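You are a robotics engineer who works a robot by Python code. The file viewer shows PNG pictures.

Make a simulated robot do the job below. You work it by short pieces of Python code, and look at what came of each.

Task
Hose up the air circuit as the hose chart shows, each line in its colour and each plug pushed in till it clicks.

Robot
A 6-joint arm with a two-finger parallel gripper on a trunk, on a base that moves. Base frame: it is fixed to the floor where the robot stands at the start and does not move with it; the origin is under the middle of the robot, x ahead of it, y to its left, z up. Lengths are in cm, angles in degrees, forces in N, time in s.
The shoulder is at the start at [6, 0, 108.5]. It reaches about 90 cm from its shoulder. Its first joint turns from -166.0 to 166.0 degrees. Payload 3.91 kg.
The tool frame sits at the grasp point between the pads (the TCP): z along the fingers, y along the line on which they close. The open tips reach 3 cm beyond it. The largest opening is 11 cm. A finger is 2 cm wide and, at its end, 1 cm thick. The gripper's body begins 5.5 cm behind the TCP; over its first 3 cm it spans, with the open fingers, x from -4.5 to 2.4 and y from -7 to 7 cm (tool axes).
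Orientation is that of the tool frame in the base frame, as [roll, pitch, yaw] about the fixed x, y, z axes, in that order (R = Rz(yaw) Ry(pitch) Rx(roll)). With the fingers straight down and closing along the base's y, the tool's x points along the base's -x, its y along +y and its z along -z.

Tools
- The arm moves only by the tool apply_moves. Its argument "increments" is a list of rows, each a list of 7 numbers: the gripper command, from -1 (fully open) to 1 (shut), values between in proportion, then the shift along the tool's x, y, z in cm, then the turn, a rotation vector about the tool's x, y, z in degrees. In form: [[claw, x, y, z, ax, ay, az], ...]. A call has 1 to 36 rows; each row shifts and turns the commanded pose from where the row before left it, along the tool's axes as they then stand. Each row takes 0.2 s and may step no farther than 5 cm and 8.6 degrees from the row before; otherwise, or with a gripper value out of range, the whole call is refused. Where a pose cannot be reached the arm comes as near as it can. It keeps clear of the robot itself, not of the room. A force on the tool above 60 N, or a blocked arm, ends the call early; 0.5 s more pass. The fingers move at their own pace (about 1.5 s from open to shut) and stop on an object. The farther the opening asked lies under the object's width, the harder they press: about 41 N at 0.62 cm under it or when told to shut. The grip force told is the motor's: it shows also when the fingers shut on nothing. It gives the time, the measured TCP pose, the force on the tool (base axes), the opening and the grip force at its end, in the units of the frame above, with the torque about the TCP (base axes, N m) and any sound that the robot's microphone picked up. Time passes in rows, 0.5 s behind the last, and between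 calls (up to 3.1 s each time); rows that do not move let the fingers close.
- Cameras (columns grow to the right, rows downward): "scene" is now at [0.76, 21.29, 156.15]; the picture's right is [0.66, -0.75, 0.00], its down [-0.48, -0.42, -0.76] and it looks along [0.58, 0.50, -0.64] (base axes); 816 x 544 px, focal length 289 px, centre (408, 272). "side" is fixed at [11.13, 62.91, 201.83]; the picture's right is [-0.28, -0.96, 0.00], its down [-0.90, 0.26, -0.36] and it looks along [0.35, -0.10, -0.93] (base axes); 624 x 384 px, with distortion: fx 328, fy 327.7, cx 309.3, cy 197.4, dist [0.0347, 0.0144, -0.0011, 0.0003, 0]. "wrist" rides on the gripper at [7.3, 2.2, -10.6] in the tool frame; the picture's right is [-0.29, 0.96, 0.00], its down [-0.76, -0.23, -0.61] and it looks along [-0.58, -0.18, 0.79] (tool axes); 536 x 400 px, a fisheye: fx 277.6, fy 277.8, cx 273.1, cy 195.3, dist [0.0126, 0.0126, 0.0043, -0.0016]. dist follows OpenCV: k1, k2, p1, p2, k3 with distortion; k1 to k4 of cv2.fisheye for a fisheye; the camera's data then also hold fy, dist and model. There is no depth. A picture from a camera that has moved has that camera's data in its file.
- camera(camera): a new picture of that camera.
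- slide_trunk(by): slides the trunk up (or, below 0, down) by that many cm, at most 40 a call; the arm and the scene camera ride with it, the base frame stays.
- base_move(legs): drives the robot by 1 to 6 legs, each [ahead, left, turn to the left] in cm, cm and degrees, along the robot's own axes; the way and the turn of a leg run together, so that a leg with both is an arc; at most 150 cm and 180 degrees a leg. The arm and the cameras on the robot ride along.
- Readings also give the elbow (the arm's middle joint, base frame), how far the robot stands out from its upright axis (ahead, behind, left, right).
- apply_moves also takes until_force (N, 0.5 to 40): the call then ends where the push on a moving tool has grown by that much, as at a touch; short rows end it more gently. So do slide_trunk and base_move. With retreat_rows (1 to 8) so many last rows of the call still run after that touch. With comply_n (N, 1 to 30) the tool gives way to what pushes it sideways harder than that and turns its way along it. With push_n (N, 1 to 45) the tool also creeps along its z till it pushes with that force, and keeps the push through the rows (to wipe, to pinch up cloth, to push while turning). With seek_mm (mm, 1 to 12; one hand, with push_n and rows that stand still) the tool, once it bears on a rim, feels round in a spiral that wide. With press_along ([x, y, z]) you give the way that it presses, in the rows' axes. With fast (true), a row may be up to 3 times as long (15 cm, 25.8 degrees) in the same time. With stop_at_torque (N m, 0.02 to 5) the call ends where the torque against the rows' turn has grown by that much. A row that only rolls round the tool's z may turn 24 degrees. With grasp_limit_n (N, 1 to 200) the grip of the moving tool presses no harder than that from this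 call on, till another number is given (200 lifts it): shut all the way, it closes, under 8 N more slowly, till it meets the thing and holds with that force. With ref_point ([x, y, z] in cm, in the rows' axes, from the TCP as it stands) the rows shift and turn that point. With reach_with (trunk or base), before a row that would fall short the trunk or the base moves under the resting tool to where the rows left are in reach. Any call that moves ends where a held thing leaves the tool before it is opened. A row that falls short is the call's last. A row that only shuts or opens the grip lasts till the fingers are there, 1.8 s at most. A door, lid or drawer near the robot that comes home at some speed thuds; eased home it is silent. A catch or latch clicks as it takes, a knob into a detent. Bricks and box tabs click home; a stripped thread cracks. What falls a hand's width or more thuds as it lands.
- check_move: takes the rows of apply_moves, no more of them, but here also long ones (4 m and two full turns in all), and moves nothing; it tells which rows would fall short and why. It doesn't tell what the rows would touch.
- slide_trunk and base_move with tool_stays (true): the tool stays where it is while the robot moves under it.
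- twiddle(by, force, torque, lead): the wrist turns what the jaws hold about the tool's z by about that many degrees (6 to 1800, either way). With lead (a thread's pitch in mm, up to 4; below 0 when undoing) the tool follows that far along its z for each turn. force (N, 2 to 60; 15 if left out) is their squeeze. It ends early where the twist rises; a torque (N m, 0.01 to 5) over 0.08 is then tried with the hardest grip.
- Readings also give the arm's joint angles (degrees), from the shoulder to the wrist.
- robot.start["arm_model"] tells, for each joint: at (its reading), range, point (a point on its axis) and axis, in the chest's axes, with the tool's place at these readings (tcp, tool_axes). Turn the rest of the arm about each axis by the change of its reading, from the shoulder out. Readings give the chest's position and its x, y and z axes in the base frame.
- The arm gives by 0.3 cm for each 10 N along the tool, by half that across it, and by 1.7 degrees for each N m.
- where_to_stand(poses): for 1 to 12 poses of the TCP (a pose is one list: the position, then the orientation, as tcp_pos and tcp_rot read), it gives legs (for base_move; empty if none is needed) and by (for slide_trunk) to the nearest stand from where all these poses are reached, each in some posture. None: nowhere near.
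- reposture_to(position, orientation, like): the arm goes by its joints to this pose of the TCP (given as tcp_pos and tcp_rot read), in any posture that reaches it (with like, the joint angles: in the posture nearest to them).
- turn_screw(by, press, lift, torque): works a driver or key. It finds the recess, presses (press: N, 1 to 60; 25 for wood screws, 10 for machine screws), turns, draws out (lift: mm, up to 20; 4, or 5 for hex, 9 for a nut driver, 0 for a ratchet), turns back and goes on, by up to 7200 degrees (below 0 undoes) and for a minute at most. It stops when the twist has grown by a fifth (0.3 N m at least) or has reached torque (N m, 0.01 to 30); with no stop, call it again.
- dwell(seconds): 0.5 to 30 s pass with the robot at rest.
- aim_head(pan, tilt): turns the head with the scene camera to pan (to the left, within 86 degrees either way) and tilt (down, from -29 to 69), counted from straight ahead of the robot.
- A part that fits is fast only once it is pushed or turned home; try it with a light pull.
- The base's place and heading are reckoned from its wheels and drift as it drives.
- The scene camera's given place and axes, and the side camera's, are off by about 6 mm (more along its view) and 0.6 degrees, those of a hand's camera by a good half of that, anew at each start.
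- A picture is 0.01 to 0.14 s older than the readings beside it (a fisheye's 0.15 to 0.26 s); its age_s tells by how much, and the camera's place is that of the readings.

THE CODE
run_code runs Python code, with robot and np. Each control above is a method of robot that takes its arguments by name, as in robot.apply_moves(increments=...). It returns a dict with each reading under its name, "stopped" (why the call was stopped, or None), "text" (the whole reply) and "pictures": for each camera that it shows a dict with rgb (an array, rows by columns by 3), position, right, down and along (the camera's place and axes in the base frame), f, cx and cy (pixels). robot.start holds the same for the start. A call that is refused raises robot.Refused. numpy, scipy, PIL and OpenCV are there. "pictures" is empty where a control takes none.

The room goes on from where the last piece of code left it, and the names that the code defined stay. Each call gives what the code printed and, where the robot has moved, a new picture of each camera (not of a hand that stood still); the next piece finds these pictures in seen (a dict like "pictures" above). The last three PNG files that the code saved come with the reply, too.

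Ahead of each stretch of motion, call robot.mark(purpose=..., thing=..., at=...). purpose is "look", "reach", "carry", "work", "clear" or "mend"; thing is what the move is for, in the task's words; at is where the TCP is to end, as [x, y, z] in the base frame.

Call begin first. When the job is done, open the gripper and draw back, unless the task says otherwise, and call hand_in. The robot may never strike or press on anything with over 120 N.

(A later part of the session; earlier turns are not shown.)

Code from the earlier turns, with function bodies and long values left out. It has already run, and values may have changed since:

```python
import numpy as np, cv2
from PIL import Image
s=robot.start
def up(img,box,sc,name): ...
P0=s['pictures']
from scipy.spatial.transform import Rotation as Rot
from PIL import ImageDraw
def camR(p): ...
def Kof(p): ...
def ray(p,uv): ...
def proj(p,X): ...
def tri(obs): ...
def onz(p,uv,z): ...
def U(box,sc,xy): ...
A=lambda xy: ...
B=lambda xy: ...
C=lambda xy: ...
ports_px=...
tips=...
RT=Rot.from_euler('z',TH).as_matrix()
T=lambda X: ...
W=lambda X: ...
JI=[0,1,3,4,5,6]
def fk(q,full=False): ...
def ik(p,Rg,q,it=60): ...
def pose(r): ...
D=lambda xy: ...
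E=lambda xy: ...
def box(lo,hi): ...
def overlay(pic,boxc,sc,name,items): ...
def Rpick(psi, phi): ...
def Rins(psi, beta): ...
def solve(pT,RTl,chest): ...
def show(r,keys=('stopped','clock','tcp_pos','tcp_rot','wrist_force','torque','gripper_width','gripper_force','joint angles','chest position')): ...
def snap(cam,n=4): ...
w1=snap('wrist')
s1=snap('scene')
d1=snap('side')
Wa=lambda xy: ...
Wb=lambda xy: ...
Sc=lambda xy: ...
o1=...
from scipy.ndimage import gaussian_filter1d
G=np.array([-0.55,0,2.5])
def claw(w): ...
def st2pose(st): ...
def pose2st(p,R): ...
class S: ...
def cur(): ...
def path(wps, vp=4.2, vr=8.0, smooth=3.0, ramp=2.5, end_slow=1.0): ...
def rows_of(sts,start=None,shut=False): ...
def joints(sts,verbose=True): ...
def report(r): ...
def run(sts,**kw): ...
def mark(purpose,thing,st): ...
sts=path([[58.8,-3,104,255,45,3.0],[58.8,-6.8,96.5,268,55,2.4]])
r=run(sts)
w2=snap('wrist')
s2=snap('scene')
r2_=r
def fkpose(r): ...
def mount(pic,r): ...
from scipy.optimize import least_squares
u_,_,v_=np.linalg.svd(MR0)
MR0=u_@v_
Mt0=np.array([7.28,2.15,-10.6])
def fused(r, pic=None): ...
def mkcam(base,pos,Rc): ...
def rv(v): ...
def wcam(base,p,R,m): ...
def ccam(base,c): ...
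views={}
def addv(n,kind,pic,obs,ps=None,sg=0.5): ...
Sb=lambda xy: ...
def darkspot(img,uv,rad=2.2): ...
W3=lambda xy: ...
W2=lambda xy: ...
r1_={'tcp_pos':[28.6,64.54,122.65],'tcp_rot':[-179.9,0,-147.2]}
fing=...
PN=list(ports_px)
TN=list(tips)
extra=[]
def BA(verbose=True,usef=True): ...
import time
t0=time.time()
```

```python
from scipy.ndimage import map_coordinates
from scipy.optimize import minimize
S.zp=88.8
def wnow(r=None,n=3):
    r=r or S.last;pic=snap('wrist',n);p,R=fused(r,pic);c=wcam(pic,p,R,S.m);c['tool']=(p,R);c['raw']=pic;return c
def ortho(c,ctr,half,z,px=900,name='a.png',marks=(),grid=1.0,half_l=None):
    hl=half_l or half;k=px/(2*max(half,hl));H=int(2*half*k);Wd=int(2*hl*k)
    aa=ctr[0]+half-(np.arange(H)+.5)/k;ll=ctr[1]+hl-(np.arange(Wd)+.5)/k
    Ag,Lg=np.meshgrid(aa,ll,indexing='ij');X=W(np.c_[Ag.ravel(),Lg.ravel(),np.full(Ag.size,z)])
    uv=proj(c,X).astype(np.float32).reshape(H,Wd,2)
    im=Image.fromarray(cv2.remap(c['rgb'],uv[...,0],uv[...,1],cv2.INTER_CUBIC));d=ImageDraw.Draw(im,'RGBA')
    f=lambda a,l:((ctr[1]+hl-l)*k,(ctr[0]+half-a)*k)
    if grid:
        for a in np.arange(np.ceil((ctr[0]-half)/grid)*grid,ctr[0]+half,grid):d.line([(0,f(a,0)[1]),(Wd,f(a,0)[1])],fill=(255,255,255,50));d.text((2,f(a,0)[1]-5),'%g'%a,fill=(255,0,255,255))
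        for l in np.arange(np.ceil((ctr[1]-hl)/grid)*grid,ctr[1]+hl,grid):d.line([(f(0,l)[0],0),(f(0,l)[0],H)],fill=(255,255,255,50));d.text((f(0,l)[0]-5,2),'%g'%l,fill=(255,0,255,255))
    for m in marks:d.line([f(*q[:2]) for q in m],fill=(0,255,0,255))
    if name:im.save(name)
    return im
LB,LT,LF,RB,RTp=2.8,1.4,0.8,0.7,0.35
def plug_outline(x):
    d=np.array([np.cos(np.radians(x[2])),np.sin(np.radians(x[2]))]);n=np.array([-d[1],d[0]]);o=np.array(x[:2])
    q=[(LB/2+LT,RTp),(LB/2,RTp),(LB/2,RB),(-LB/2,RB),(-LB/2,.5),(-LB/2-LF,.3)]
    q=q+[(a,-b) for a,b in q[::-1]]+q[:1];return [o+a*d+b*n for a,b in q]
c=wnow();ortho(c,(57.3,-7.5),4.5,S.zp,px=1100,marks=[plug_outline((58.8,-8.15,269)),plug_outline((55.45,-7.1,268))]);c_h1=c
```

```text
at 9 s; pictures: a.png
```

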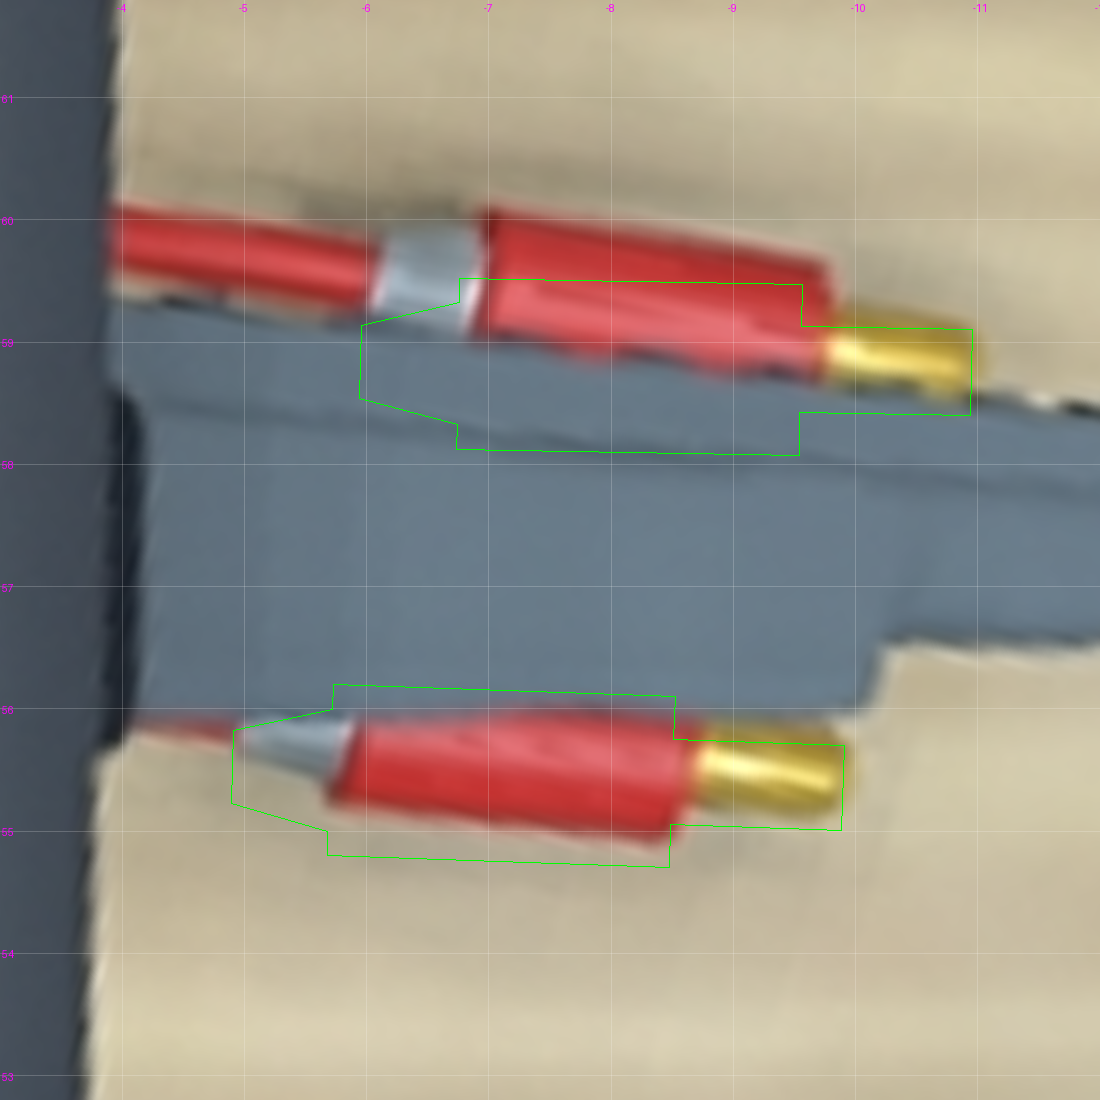

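```python
def sync(r=None,wt=0.5):
    # pull the tracked command towards the measured pose
    p,R=fused(r or S.last);S.cmd=(S.cmd[0]+wt*(p-S.cmd[0]),Rot.from_rotvec(wt*Rot.from_matrix(R@S.cmd[1].T).as_rotvec()).as_matrix()@S.cmd[1])
def gpoint(a,l,psi,back=0.3): return a-back*np.cos(np.radians(psi)),l-back*np.sin(np.radians(psi))
sync(wt=0.7)
ga,gl=gpoint(59.2,-8.3,261.5)
mark('reach','red hose, first plug',[ga,gl,88.8,261.5,55])
r=run(path([[ga,gl,92.5,261.5,55,2.4],[ga,gl,90.0,261.5,55,2.4]],smooth=0.8))
r=run([[ga,gl,z,261.5,55,2.4] for z in np.arange(89.8,87.7,-0.2)],until_force=3.5)
print(r['text'])
c=wnow();print(pose2st(*c['tool']));up(c['rgb'],(190,100,370,270),6.5,'a.png')
```

```text
t 10.6 stop None | meas [ 59.33  -8.16  89.84 261.19  54.9 ] d [ 0.08 -0.16 -0.16 -0.31 -0.1 ] | F [ 0.6  0.7 -0.5] Tq [-0.01 -0.05  0.01] w 2.4 0.1 | q [21.5, 47.3, 0.0, 108.6, -83.7, 53.9, -29.9] chest z 108.41
   + joints allow a turn about the tool's z of [200.0, -140.0]
t 12.8 stop stopped in row 8: the force on the tool changed by as much as was asked; the commanded pose now lies on the row's line, as far along as the tool got | meas [ 59.29  -7.95  88.7  261.27  55.1 ] d [ 0.04  0.05  0.9  -0.23  0.1 ] | F [ 0.7 -1.1  2.5] Tq [-0.08  0.01  0.05] w 2.4 0.2 | q [21.3, 49.3, 0.0, 108.2, -84.7, 53.9, -27.8] chest z 108.41
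   + joints allow a turn about the tool's z of [200.0, -140.0]
   + stopped in row 8 the force on the tool changed by as much as was asked; the commanded pose now lies on the row's line, as far along as the tool got
clock: 12.8
tcp_pos: [54.05, 25.77, 90.58]
tcp_rot: [179.8, -55.1, -67.1]
wrist_force: [1.2, -0.6, 2.5]
torque: [-0.07, -0.03, 0.05]
gripper_width: 2.4
gripper_force: 0.2
joint angles: [21.3, 49.3, 0.0, 108.2, -84.7, 53.9, -27.8]
elbow: [37.55, 39.16, 134.82]
joints allow a turn about the tool's z of: [200.0, -140.0]
trunk travel left (down, up): [-52.5, 6.5]
robot x, y, heading: [7.25, 30.72, 33.0]
stands out: [45.2, 29.6, 29.6, 32.9]
chest position: [7.57, 30.94, 108.41]
chest axes: [[0.8393, 0.5437, -0.0007], [-0.5437, 0.8393, 0.0], [0.0006, 0.0004, 1.0]]
head pan, tilt: [-13.9, 48.0]
stopped in row 8: the force on the tool changed by as much as was asked; the commanded pose now lies on the row's line, as far along as the tool got
[ 59.31819722  -8.03039329  88.7268218  261.28674202  55.0652156 ]
at 13 s; pictures: scene, wrist, side, a.png
```

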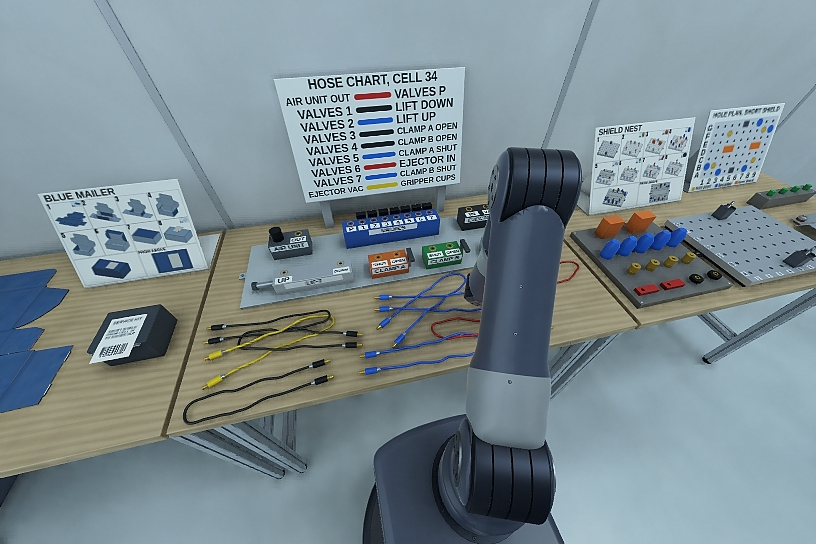

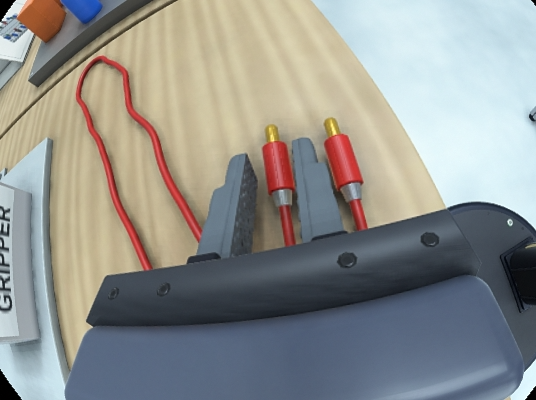

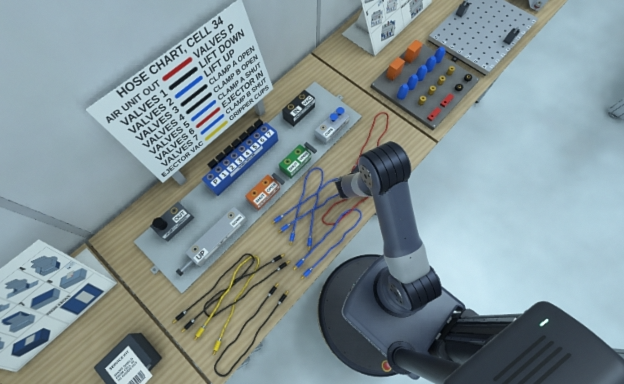

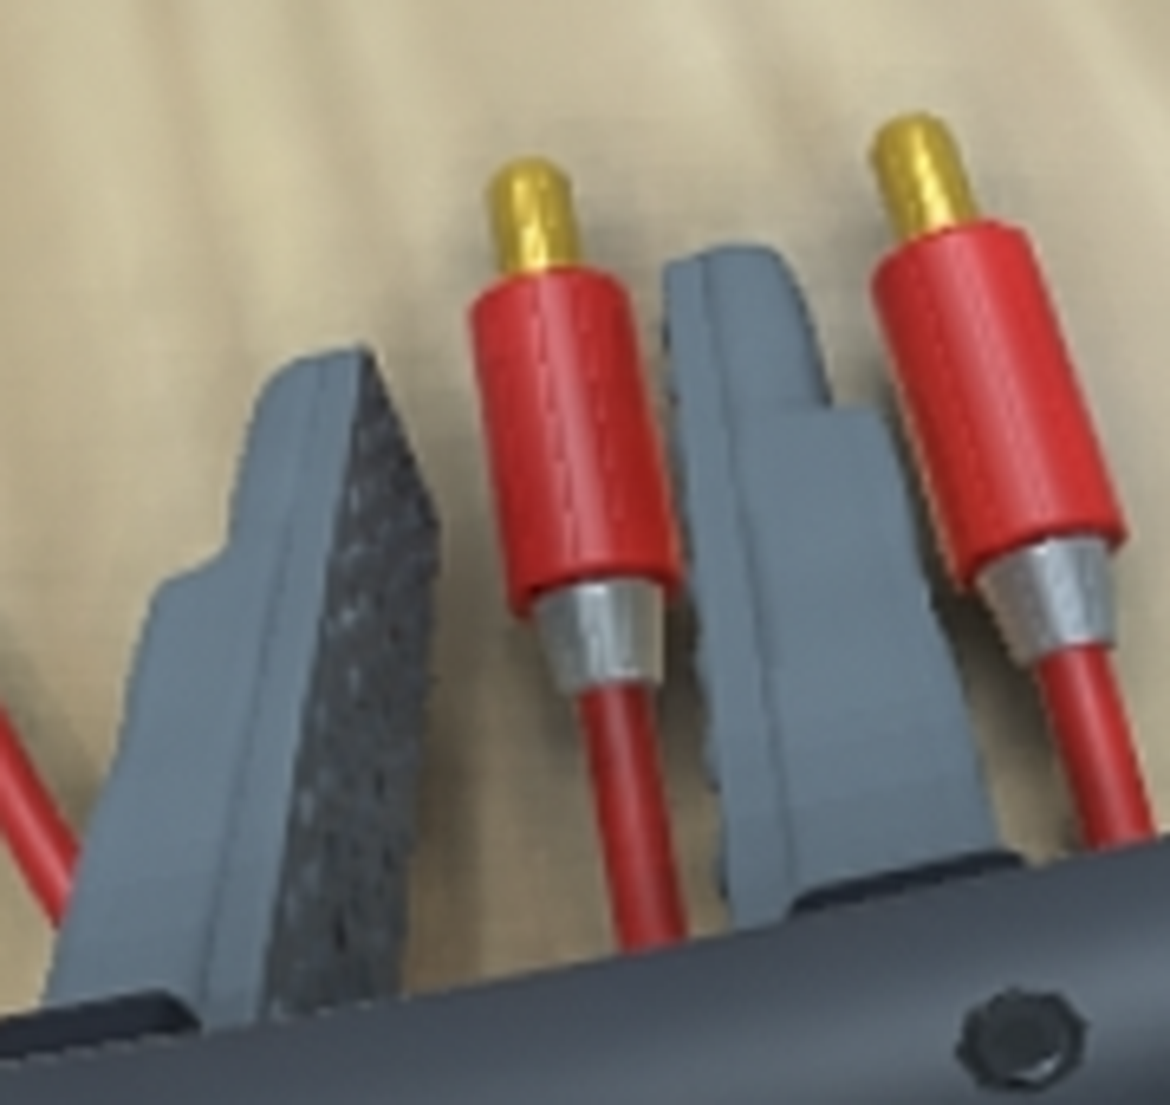

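```python
S.cmd=c['tool'];S.ztouch=88.7
st=cur();print(st)
r=run([[st[0],st[1],88.8,261.5,55,0]])
print(r['text'].split('\n')[-1])
cg=wnow();up(cg['rgb'],(190,100,370,270),6.5,'a.png')
```

```text
[ 59.31819722  -8.03039329  88.7268218  261.28674202  55.0652156 ]
t 13.2 stop None | meas [ 59.15  -7.94  88.7  261.18  55.1 ] d [-0.17  0.09 -0.1  -0.32  0.1 ] | F [-0.1  0.3  0.7] Tq [-0.   -0.02  0.01] w 1.31 40.8 | q [21.3, 49.2, 0.0, 108.3, -84.6, 53.9, -27.9] chest z 108.41
   + joints allow a turn about the tool's z of [200.0, -140.0]
head pan, tilt: [-13.9, 48.0]
at 13 s; pictures: scene, wrist, side, a.png
```

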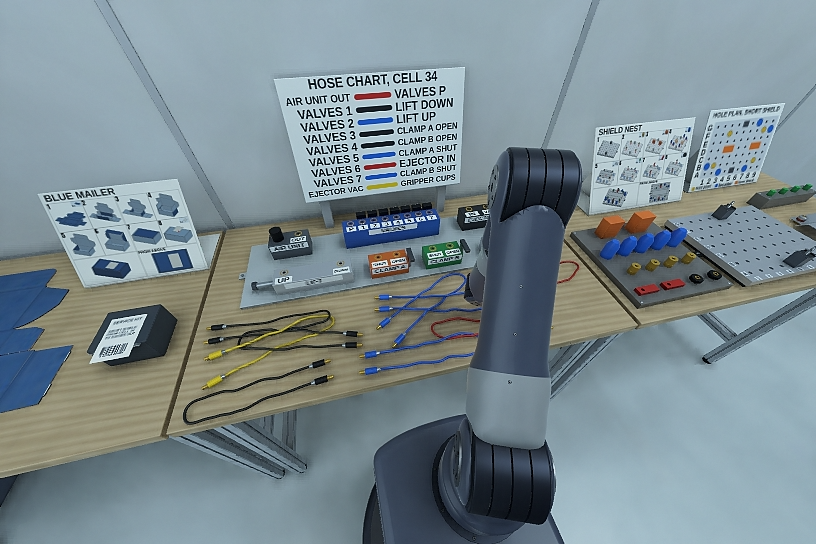

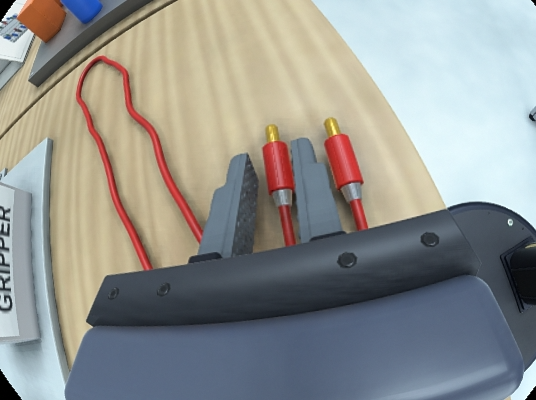

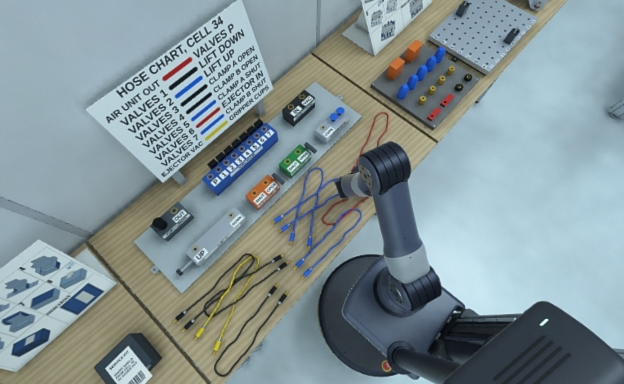

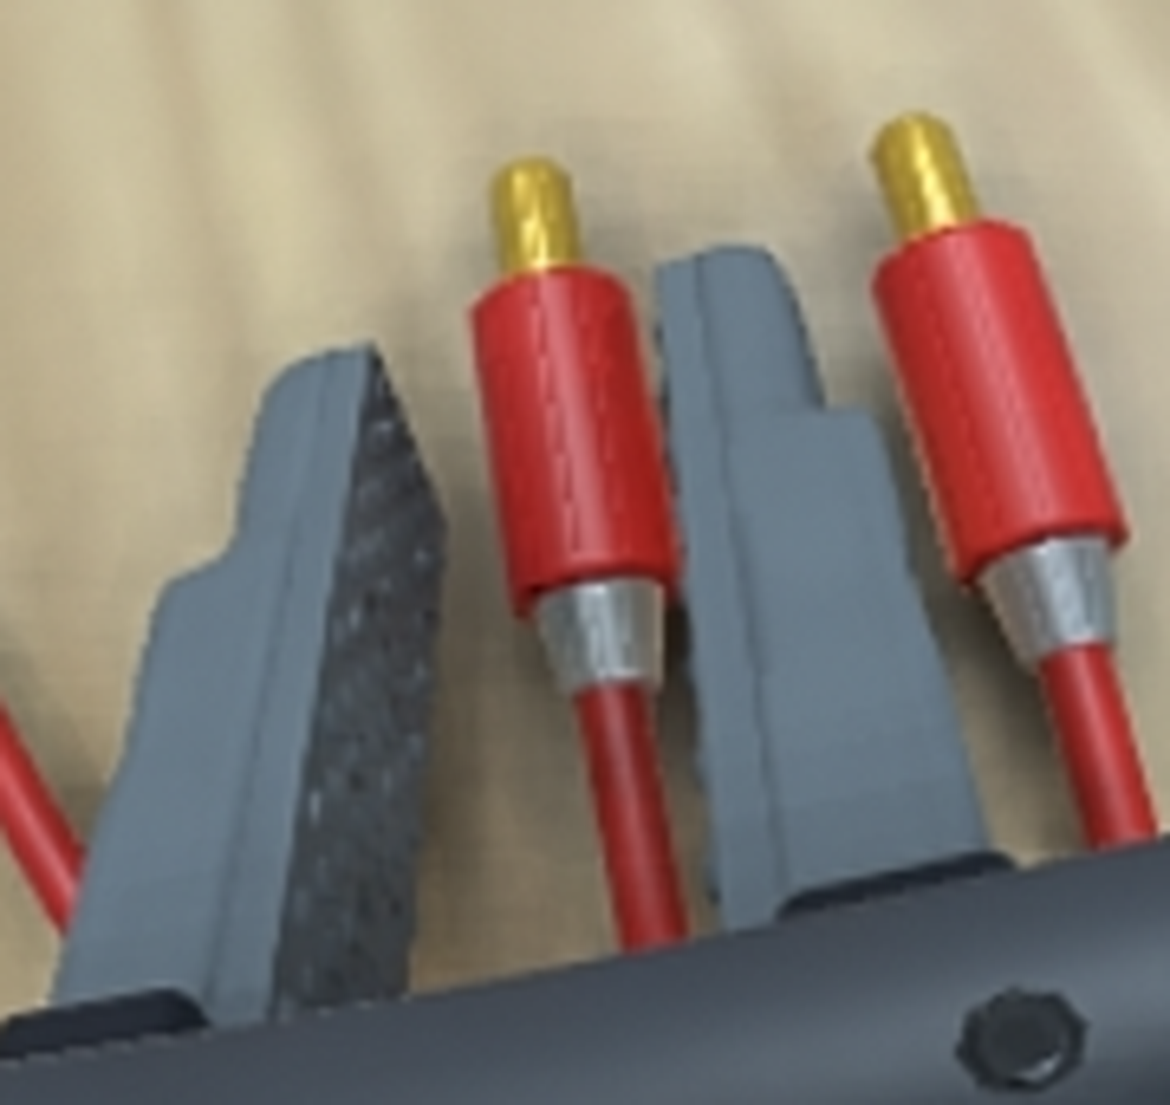

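```python
cg=wnow();up(cg['rgb'],(190,100,370,270),6.5,'a.png');print(cg['age_s'])
PT={k:T(S.pts[k]) for k in PN}
st=cur()
tg=PT['P']
wps=[[st[0]+.5,st[1]+1,95,258,50,0],[72,10,110,222,10,0],[94,33,110,184,-30,0],[tg[0],tg[1],106,180,-35,0],[tg[0],tg[1],101.8,180,-35,0]]
sts=path(wps,smooth=2.0);joints(sts);print(sts.round(1));print(robot.check_move(increments=rows_of(sts)[0])['text'])
```

```text
0.245
n 21 qend [-13.  58.  45. -12.  44.  21.] min [-13.  29.  44. -85.  44. -63.] max [ 21.  58. 108.   5.  85.  21.] maxstep [ 4.  6.  6. 14.  6. 12.] err 0.01
[[ 5.940e+01 -7.800e+00  9.010e+01  2.608e+02  5.400e+01  0.000e+00]
 [ 5.970e+01 -7.300e+00  9.290e+01  2.590e+02  5.150e+01  0.000e+00]
 [ 6.090e+01 -5.500e+00  9.630e+01  2.548e+02  4.640e+01  0.000e+00]
 [ 6.270e+01 -3.000e+00  9.850e+01  2.495e+02  4.060e+01  0.000e+00]
 [ 6.450e+01 -5.000e-01  1.007e+02  2.443e+02  3.470e+01  0.000e+00]
 [ 6.620e+01  2.000e+00  1.029e+02  2.390e+02  2.890e+01  0.000e+00]
 [ 6.800e+01  4.400e+00  1.051e+02  2.338e+02  2.310e+01  0.000e+00]
 [ 6.980e+01  6.900e+00  1.073e+02  2.285e+02  1.720e+01  0.000e+00]
 [ 7.170e+01  9.500e+00  1.093e+02  2.233e+02  1.140e+01  0.000e+00]
 [ 7.440e+01  1.250e+01  1.100e+02  2.179e+02  5.700e+00  0.000e+00]
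 [ 7.740e+01  1.560e+01  1.100e+02  2.127e+02  2.000e-01  0.000e+00]
 [ 8.040e+01  1.880e+01  1.100e+02  2.075e+02 -5.200e+00  0.000e+00]
 [ 8.330e+01  2.190e+01  1.100e+02  2.024e+02 -1.060e+01  0.000e+00]
 [ 8.630e+01  2.490e+01  1.100e+02  1.973e+02 -1.600e+01  0.000e+00]
 [ 8.920e+01  2.800e+01  1.100e+02  1.923e+02 -2.130e+01  0.000e+00]
 [ 9.210e+01  3.100e+01  1.100e+02  1.873e+02 -2.650e+01  0.000e+00]
 [ 9.520e+01  3.370e+01  1.093e+02  1.836e+02 -3.060e+01  0.000e+00]
 [ 9.830e+01  3.590e+01  1.077e+02  1.817e+02 -3.290e+01  0.000e+00]
 [ 1.010e+02  3.770e+01  1.053e+02  1.803e+02 -3.470e+01  0.000e+00]
 [ 1.015e+02  3.800e+01  1.028e+02  1.800e+02 -3.500e+01  0.000e+00]
 [ 1.015e+02  3.800e+01  1.018e+02  1.800e+02 -3.500e+01  0.000e+00]]
every row is in reach
at 13 s; pictures: scene, wrist, side, a.png
```

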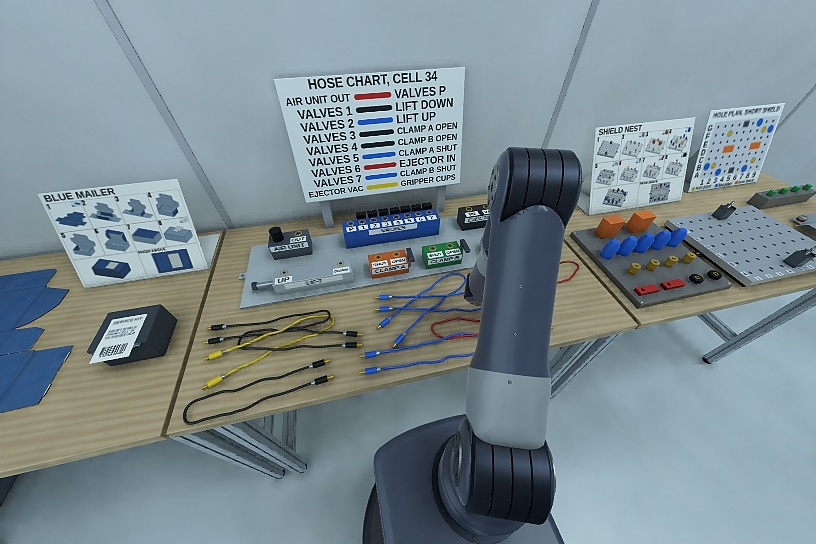

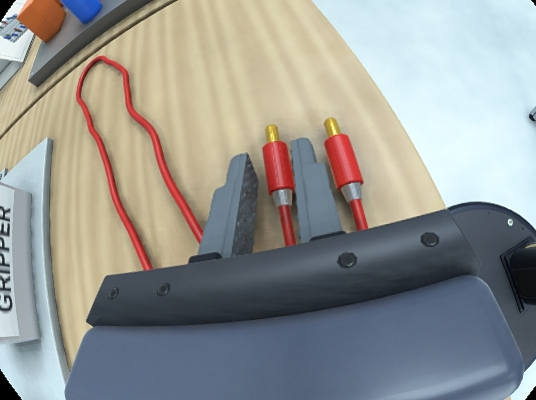

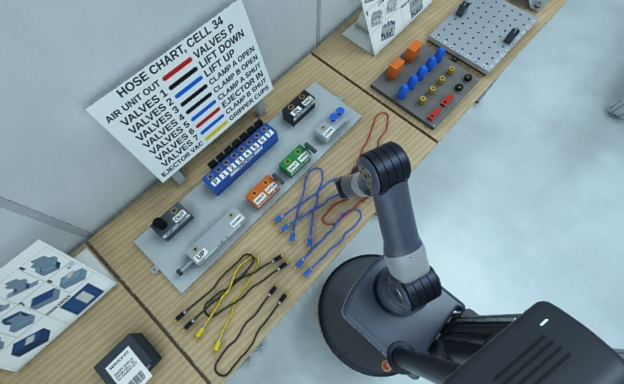

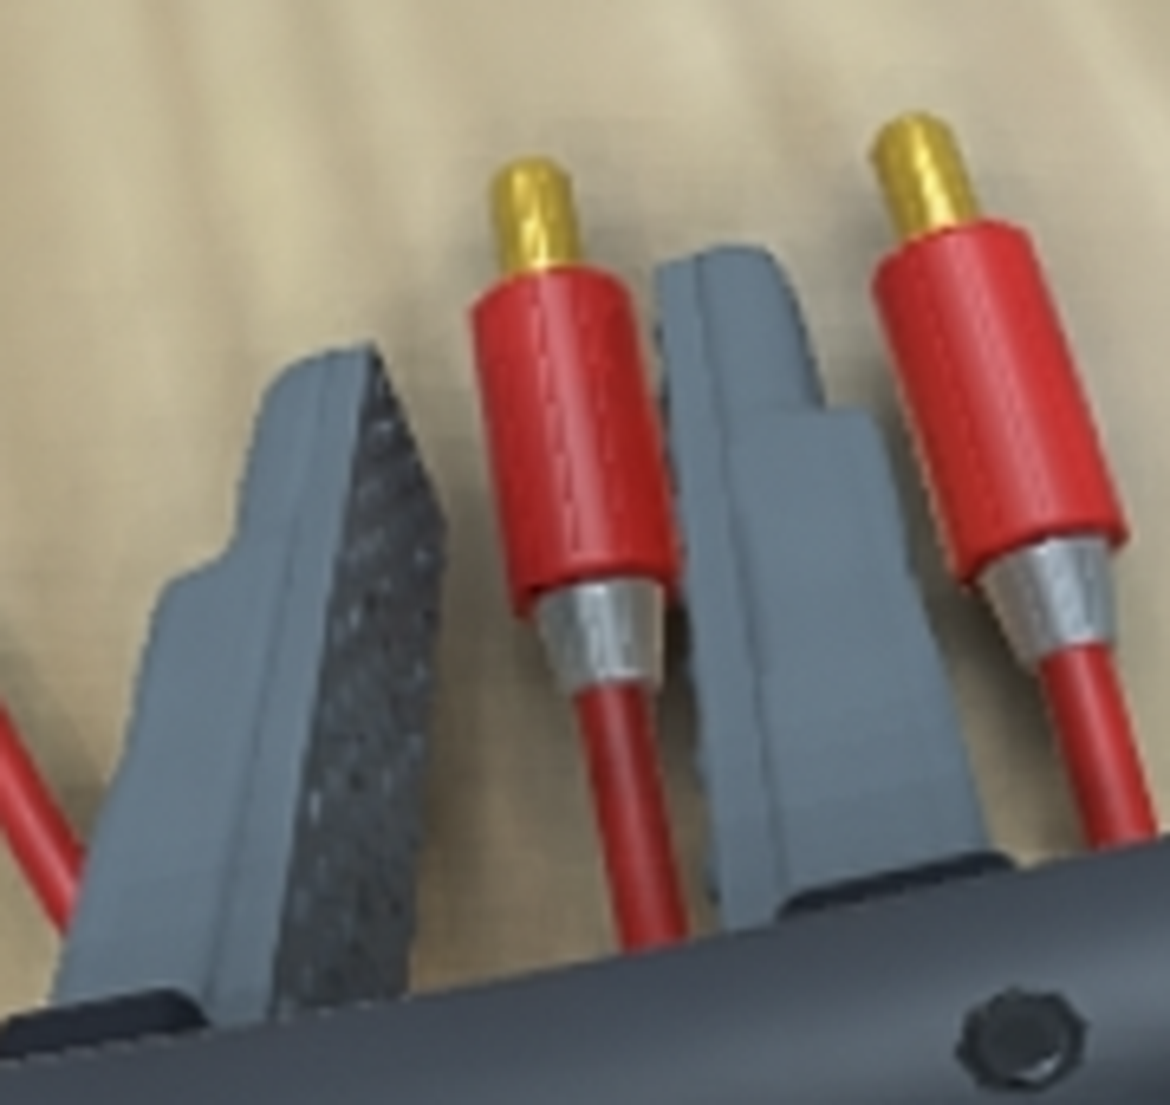

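```python
np.set_printoptions(suppress=True,linewidth=200)
mark('carry','red hose, first plug to VALVES P',[tg[0],tg[1],101.8,180,-35])
sts=path([[st[0]+.5,st[1]+1,95,258,50,0],[72,10,110,222,10,0],[88,27,110,192,-22,0]],smooth=2.0)
r=run(np.vstack([sts,sts[-1:]]))
c3=wnow();up(c3['rgb'],(0,0,536,400),2.5,'a.png');up(snap('side')['rgb'],(170,70,420,320),5,'b.png')
```

```text
t 17.3 stop None | meas [ 87.85  27.   110.3  191.87 -22.3 ] d [-0.15  0.    0.3  -0.13 -0.3 ] | F [-0.1  0.4 -0.8] Tq [-0.02  0.    0.01] w 1.31 41.9 | q [-1.5, 34.0, 0.0, 66.3, 4.1, 57.7, -10.5] chest z 108.41
   + joints allow a turn about the tool's z of [180.0, -160.0]
at 17 s; pictures: scene, wrist, side, a.png, b.png
```

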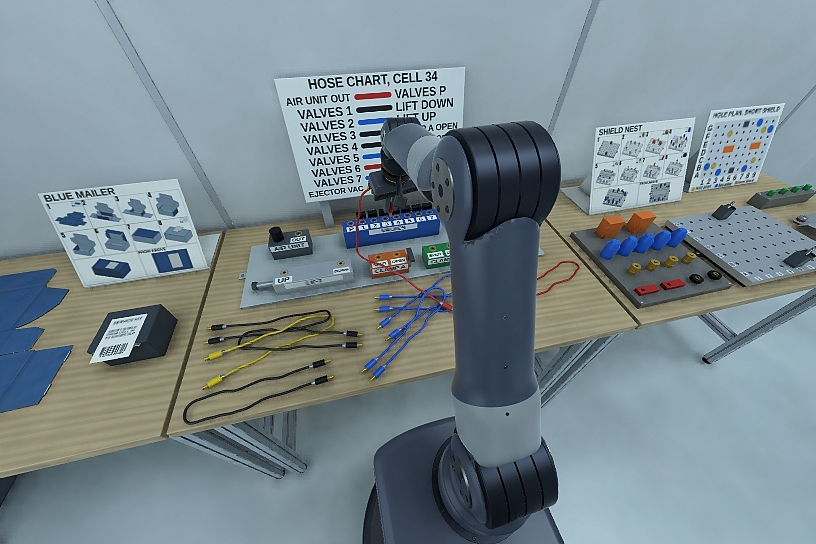

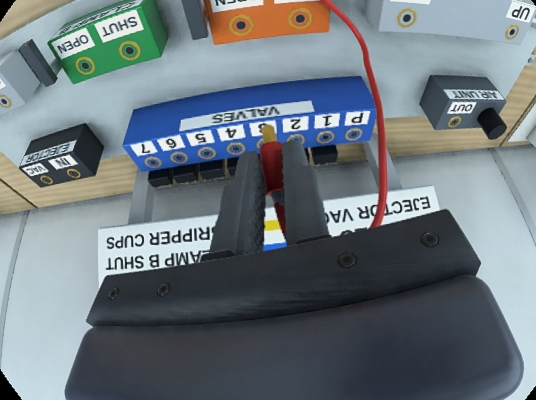

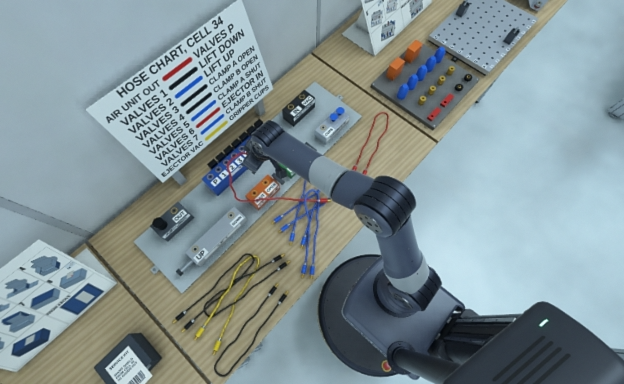

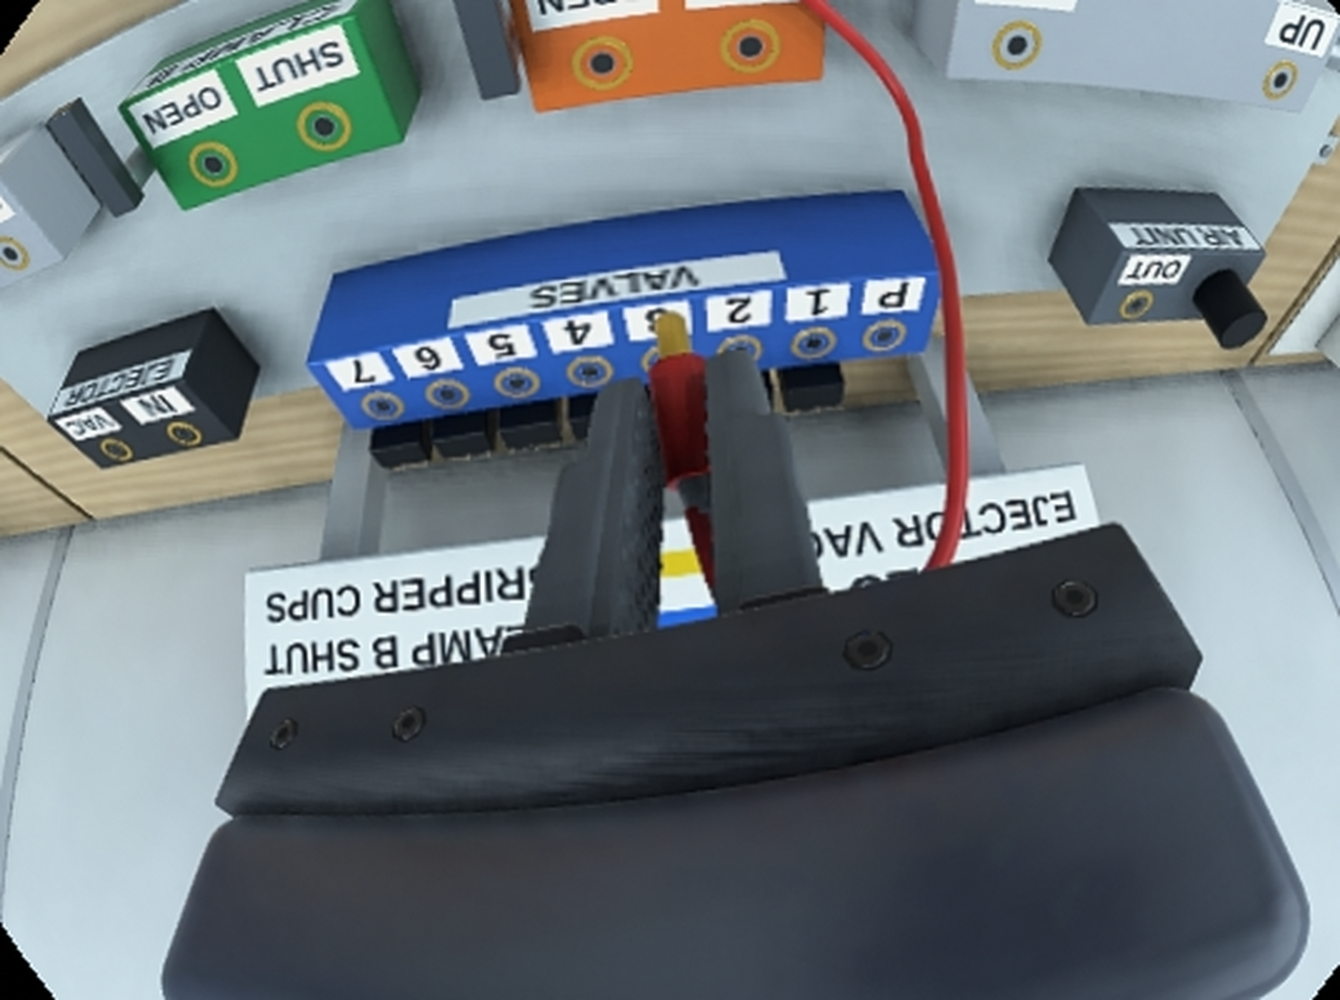

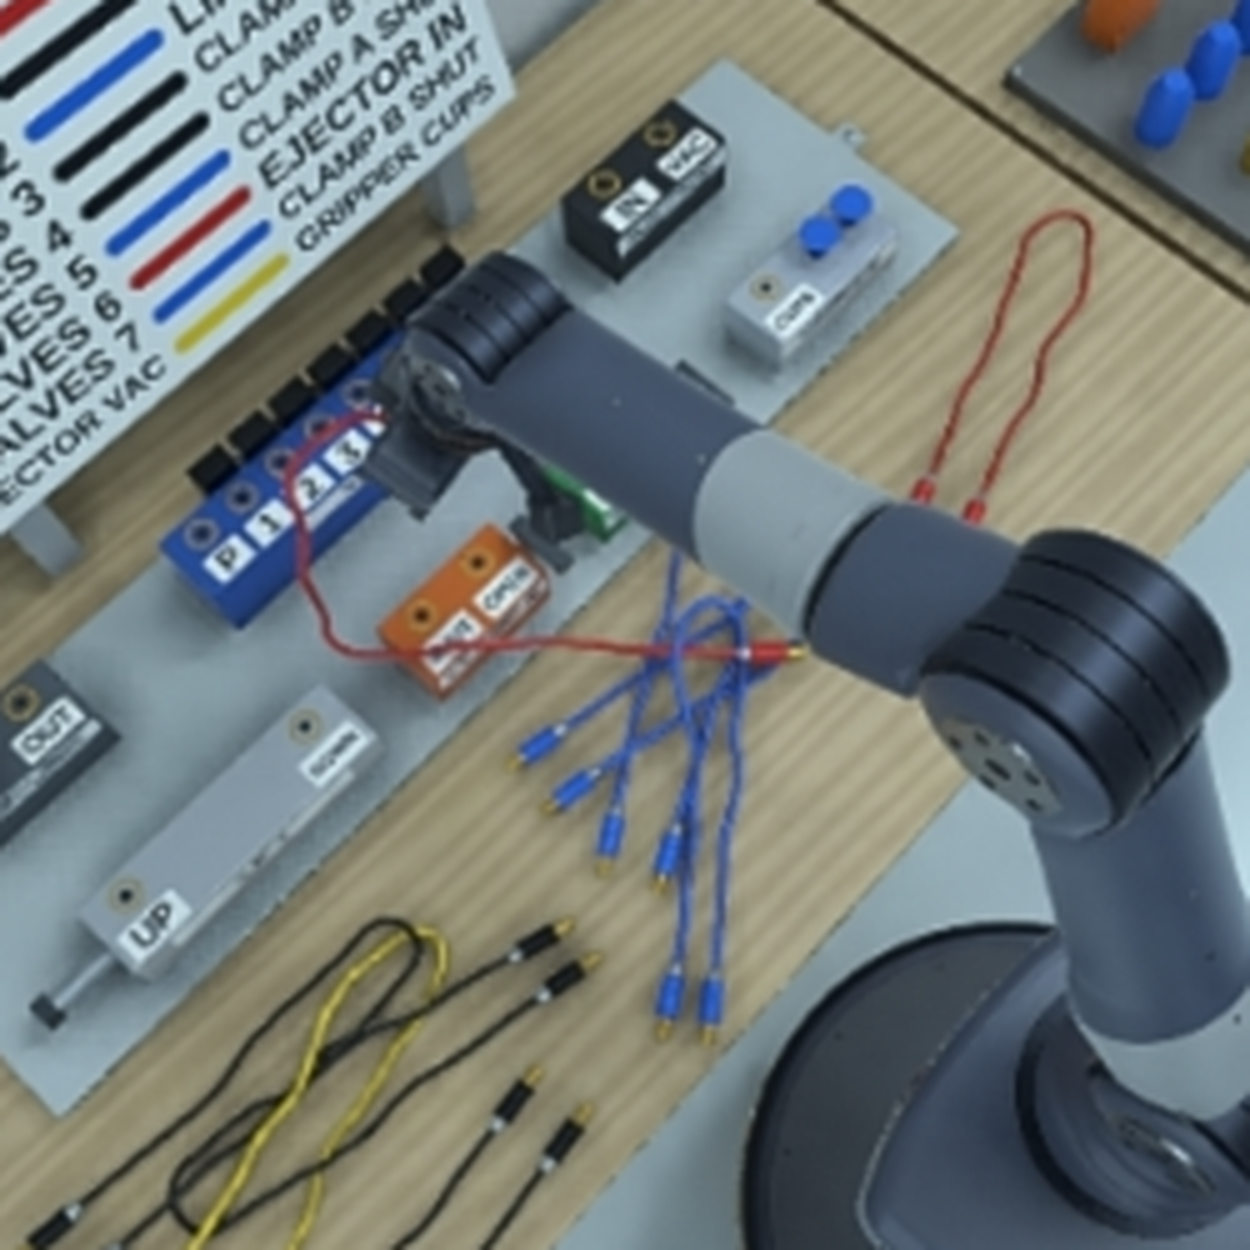

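```python
def ringfit(c,X,rad=0.95,verbose=False,ret_img=False):
    # locate a port (dark hole in a brass ring) on its own top plane; returns pixel and offset
    XT=T(X);k=25;h=1.7;n=int(2*h*k)
    im=np.array(ortho(c,XT[:2],h,XT[2],px=n,name=None,grid=0)).astype(float)
    y=(im[...,0]+im[...,1])/2-im[...,2]; y=y-np.median(y)
    yy,xx=np.mgrid[:n,:n]
    def sc(o):
        t=np.linspace(0,2*np.pi,72,endpoint=False);f=lambda rr:map_coordinates(y,[o[0]+rr*k*np.sin(t),o[1]+rr*k*np.cos(t)],order=1,mode='nearest')
        return -np.mean(np.abs(0)+np.clip(f(o[2])-0.5*(f(o[2]+0.25)+f(o[2]-0.25)),-60,60))
    best=min(((sc([a,b,S.rr]),a,b) for a in np.arange(n/2-16,n/2+16,2) for b in np.arange(n/2-16,n/2+16,2)))
    o=minimize(sc,[best[1],best[2],S.rr],method='Nelder-Mead',options=dict(xatol=.02,fatol=.01,initial_simplex=[[best[1],best[2],S.rr],[best[1]+1,best[2],S.rr],[best[1],best[2]+1,S.rr],[best[1],best[2],S.rr+.03]]))
    a=XT[0]+h-(o.x[0]+.5)/k;l=XT[1]+h-(o.x[1]+.5)/k
    return proj(c,W([a,l,XT[2]]))[0],np.array([a-XT[0],l-XT[1]]),-o.fun,o.x[2],im
S.rr=0.8
def portobs(c,keys,name='a.png'):
    obs={};ims=[]
    for k in keys:
        uv,d,q,rr,im=ringfit(c,S.pts[k]);print(k,uv.round(1),d.round(2),round(q,1),round(rr,2));obs[k]=uv
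        im=Image.fromarray(im.astype(np.uint8)).resize((170,170),Image.BICUBIC);dr=ImageDraw.Draw(im);cx,cy=85-d[1]*50,85-d[0]*50
        dr.ellipse([cx-rr*50,cy-rr*50,cx+rr*50,cy+rr*50],outline='red');dr.text((2,2),k,fill='red');ims.append(np.array(im))
    while len(ims)%6:ims.append(np.zeros_like(ims[0]))
    if name:Image.fromarray(np.vstack([np.hstack(ims[i:i+6]) for i in range(0,len(ims),6)])).save(name)
    return obs
ob=portobs(c3,['OUT','P','1','4','5','6','7','IN','VAC','UP','DOWN','AS','AO','BS','BO'])
s3=snap('scene');up(s3['rgb'],(340,170,480,400),6,'b.png');up(snap('side')['rgb'],(265,165,345,285),11,'c.png')
```

```text
OUT [454.1 121.5] [ 0.24 -0.1 ] 19.3 0.97
P [353.4 134. ] [ 0.17 -0.22] 45.4 0.99
1 [325.  136.8] [ 0.16 -0.22] 45.6 1.0
4 [230.6 148.2] [ 0.01 -0.84] 25.2 0.45
5 [201.6 152.5] [-0.04 -0.83] 25.7 0.46
6 [178.6 157.4] [ 0.15 -0.26] 42.9 0.99
7 [152.6 162. ] [ 0.15 -0.25] 38.7 1.0
IN [ 73.3 173. ] [ 0.15 -0.32] 16.5 0.97
VAC [ 46.  179.4] [ 0.15 -0.4 ] 12.0 0.94
UP [511.8  31.8] [ 0.11 -0.05] 31.1 0.97
DOWN [406.4  17.8] [ 0.09 -0.1 ] 55.3 0.99
AS [299.7  18.2] [ 0.09 -0.13] 29.8 0.67
AO [240.5  25. ] [ 0.08 -0.17] 30.2 0.67
BS [129.1  50.3] [ 0.05 -0.27] 46.5 0.99
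BO [84.8 65.4] [ 0.04 -0.22] 40.0 0.98
at 17 s; pictures: a.png, b.png, c.png
```

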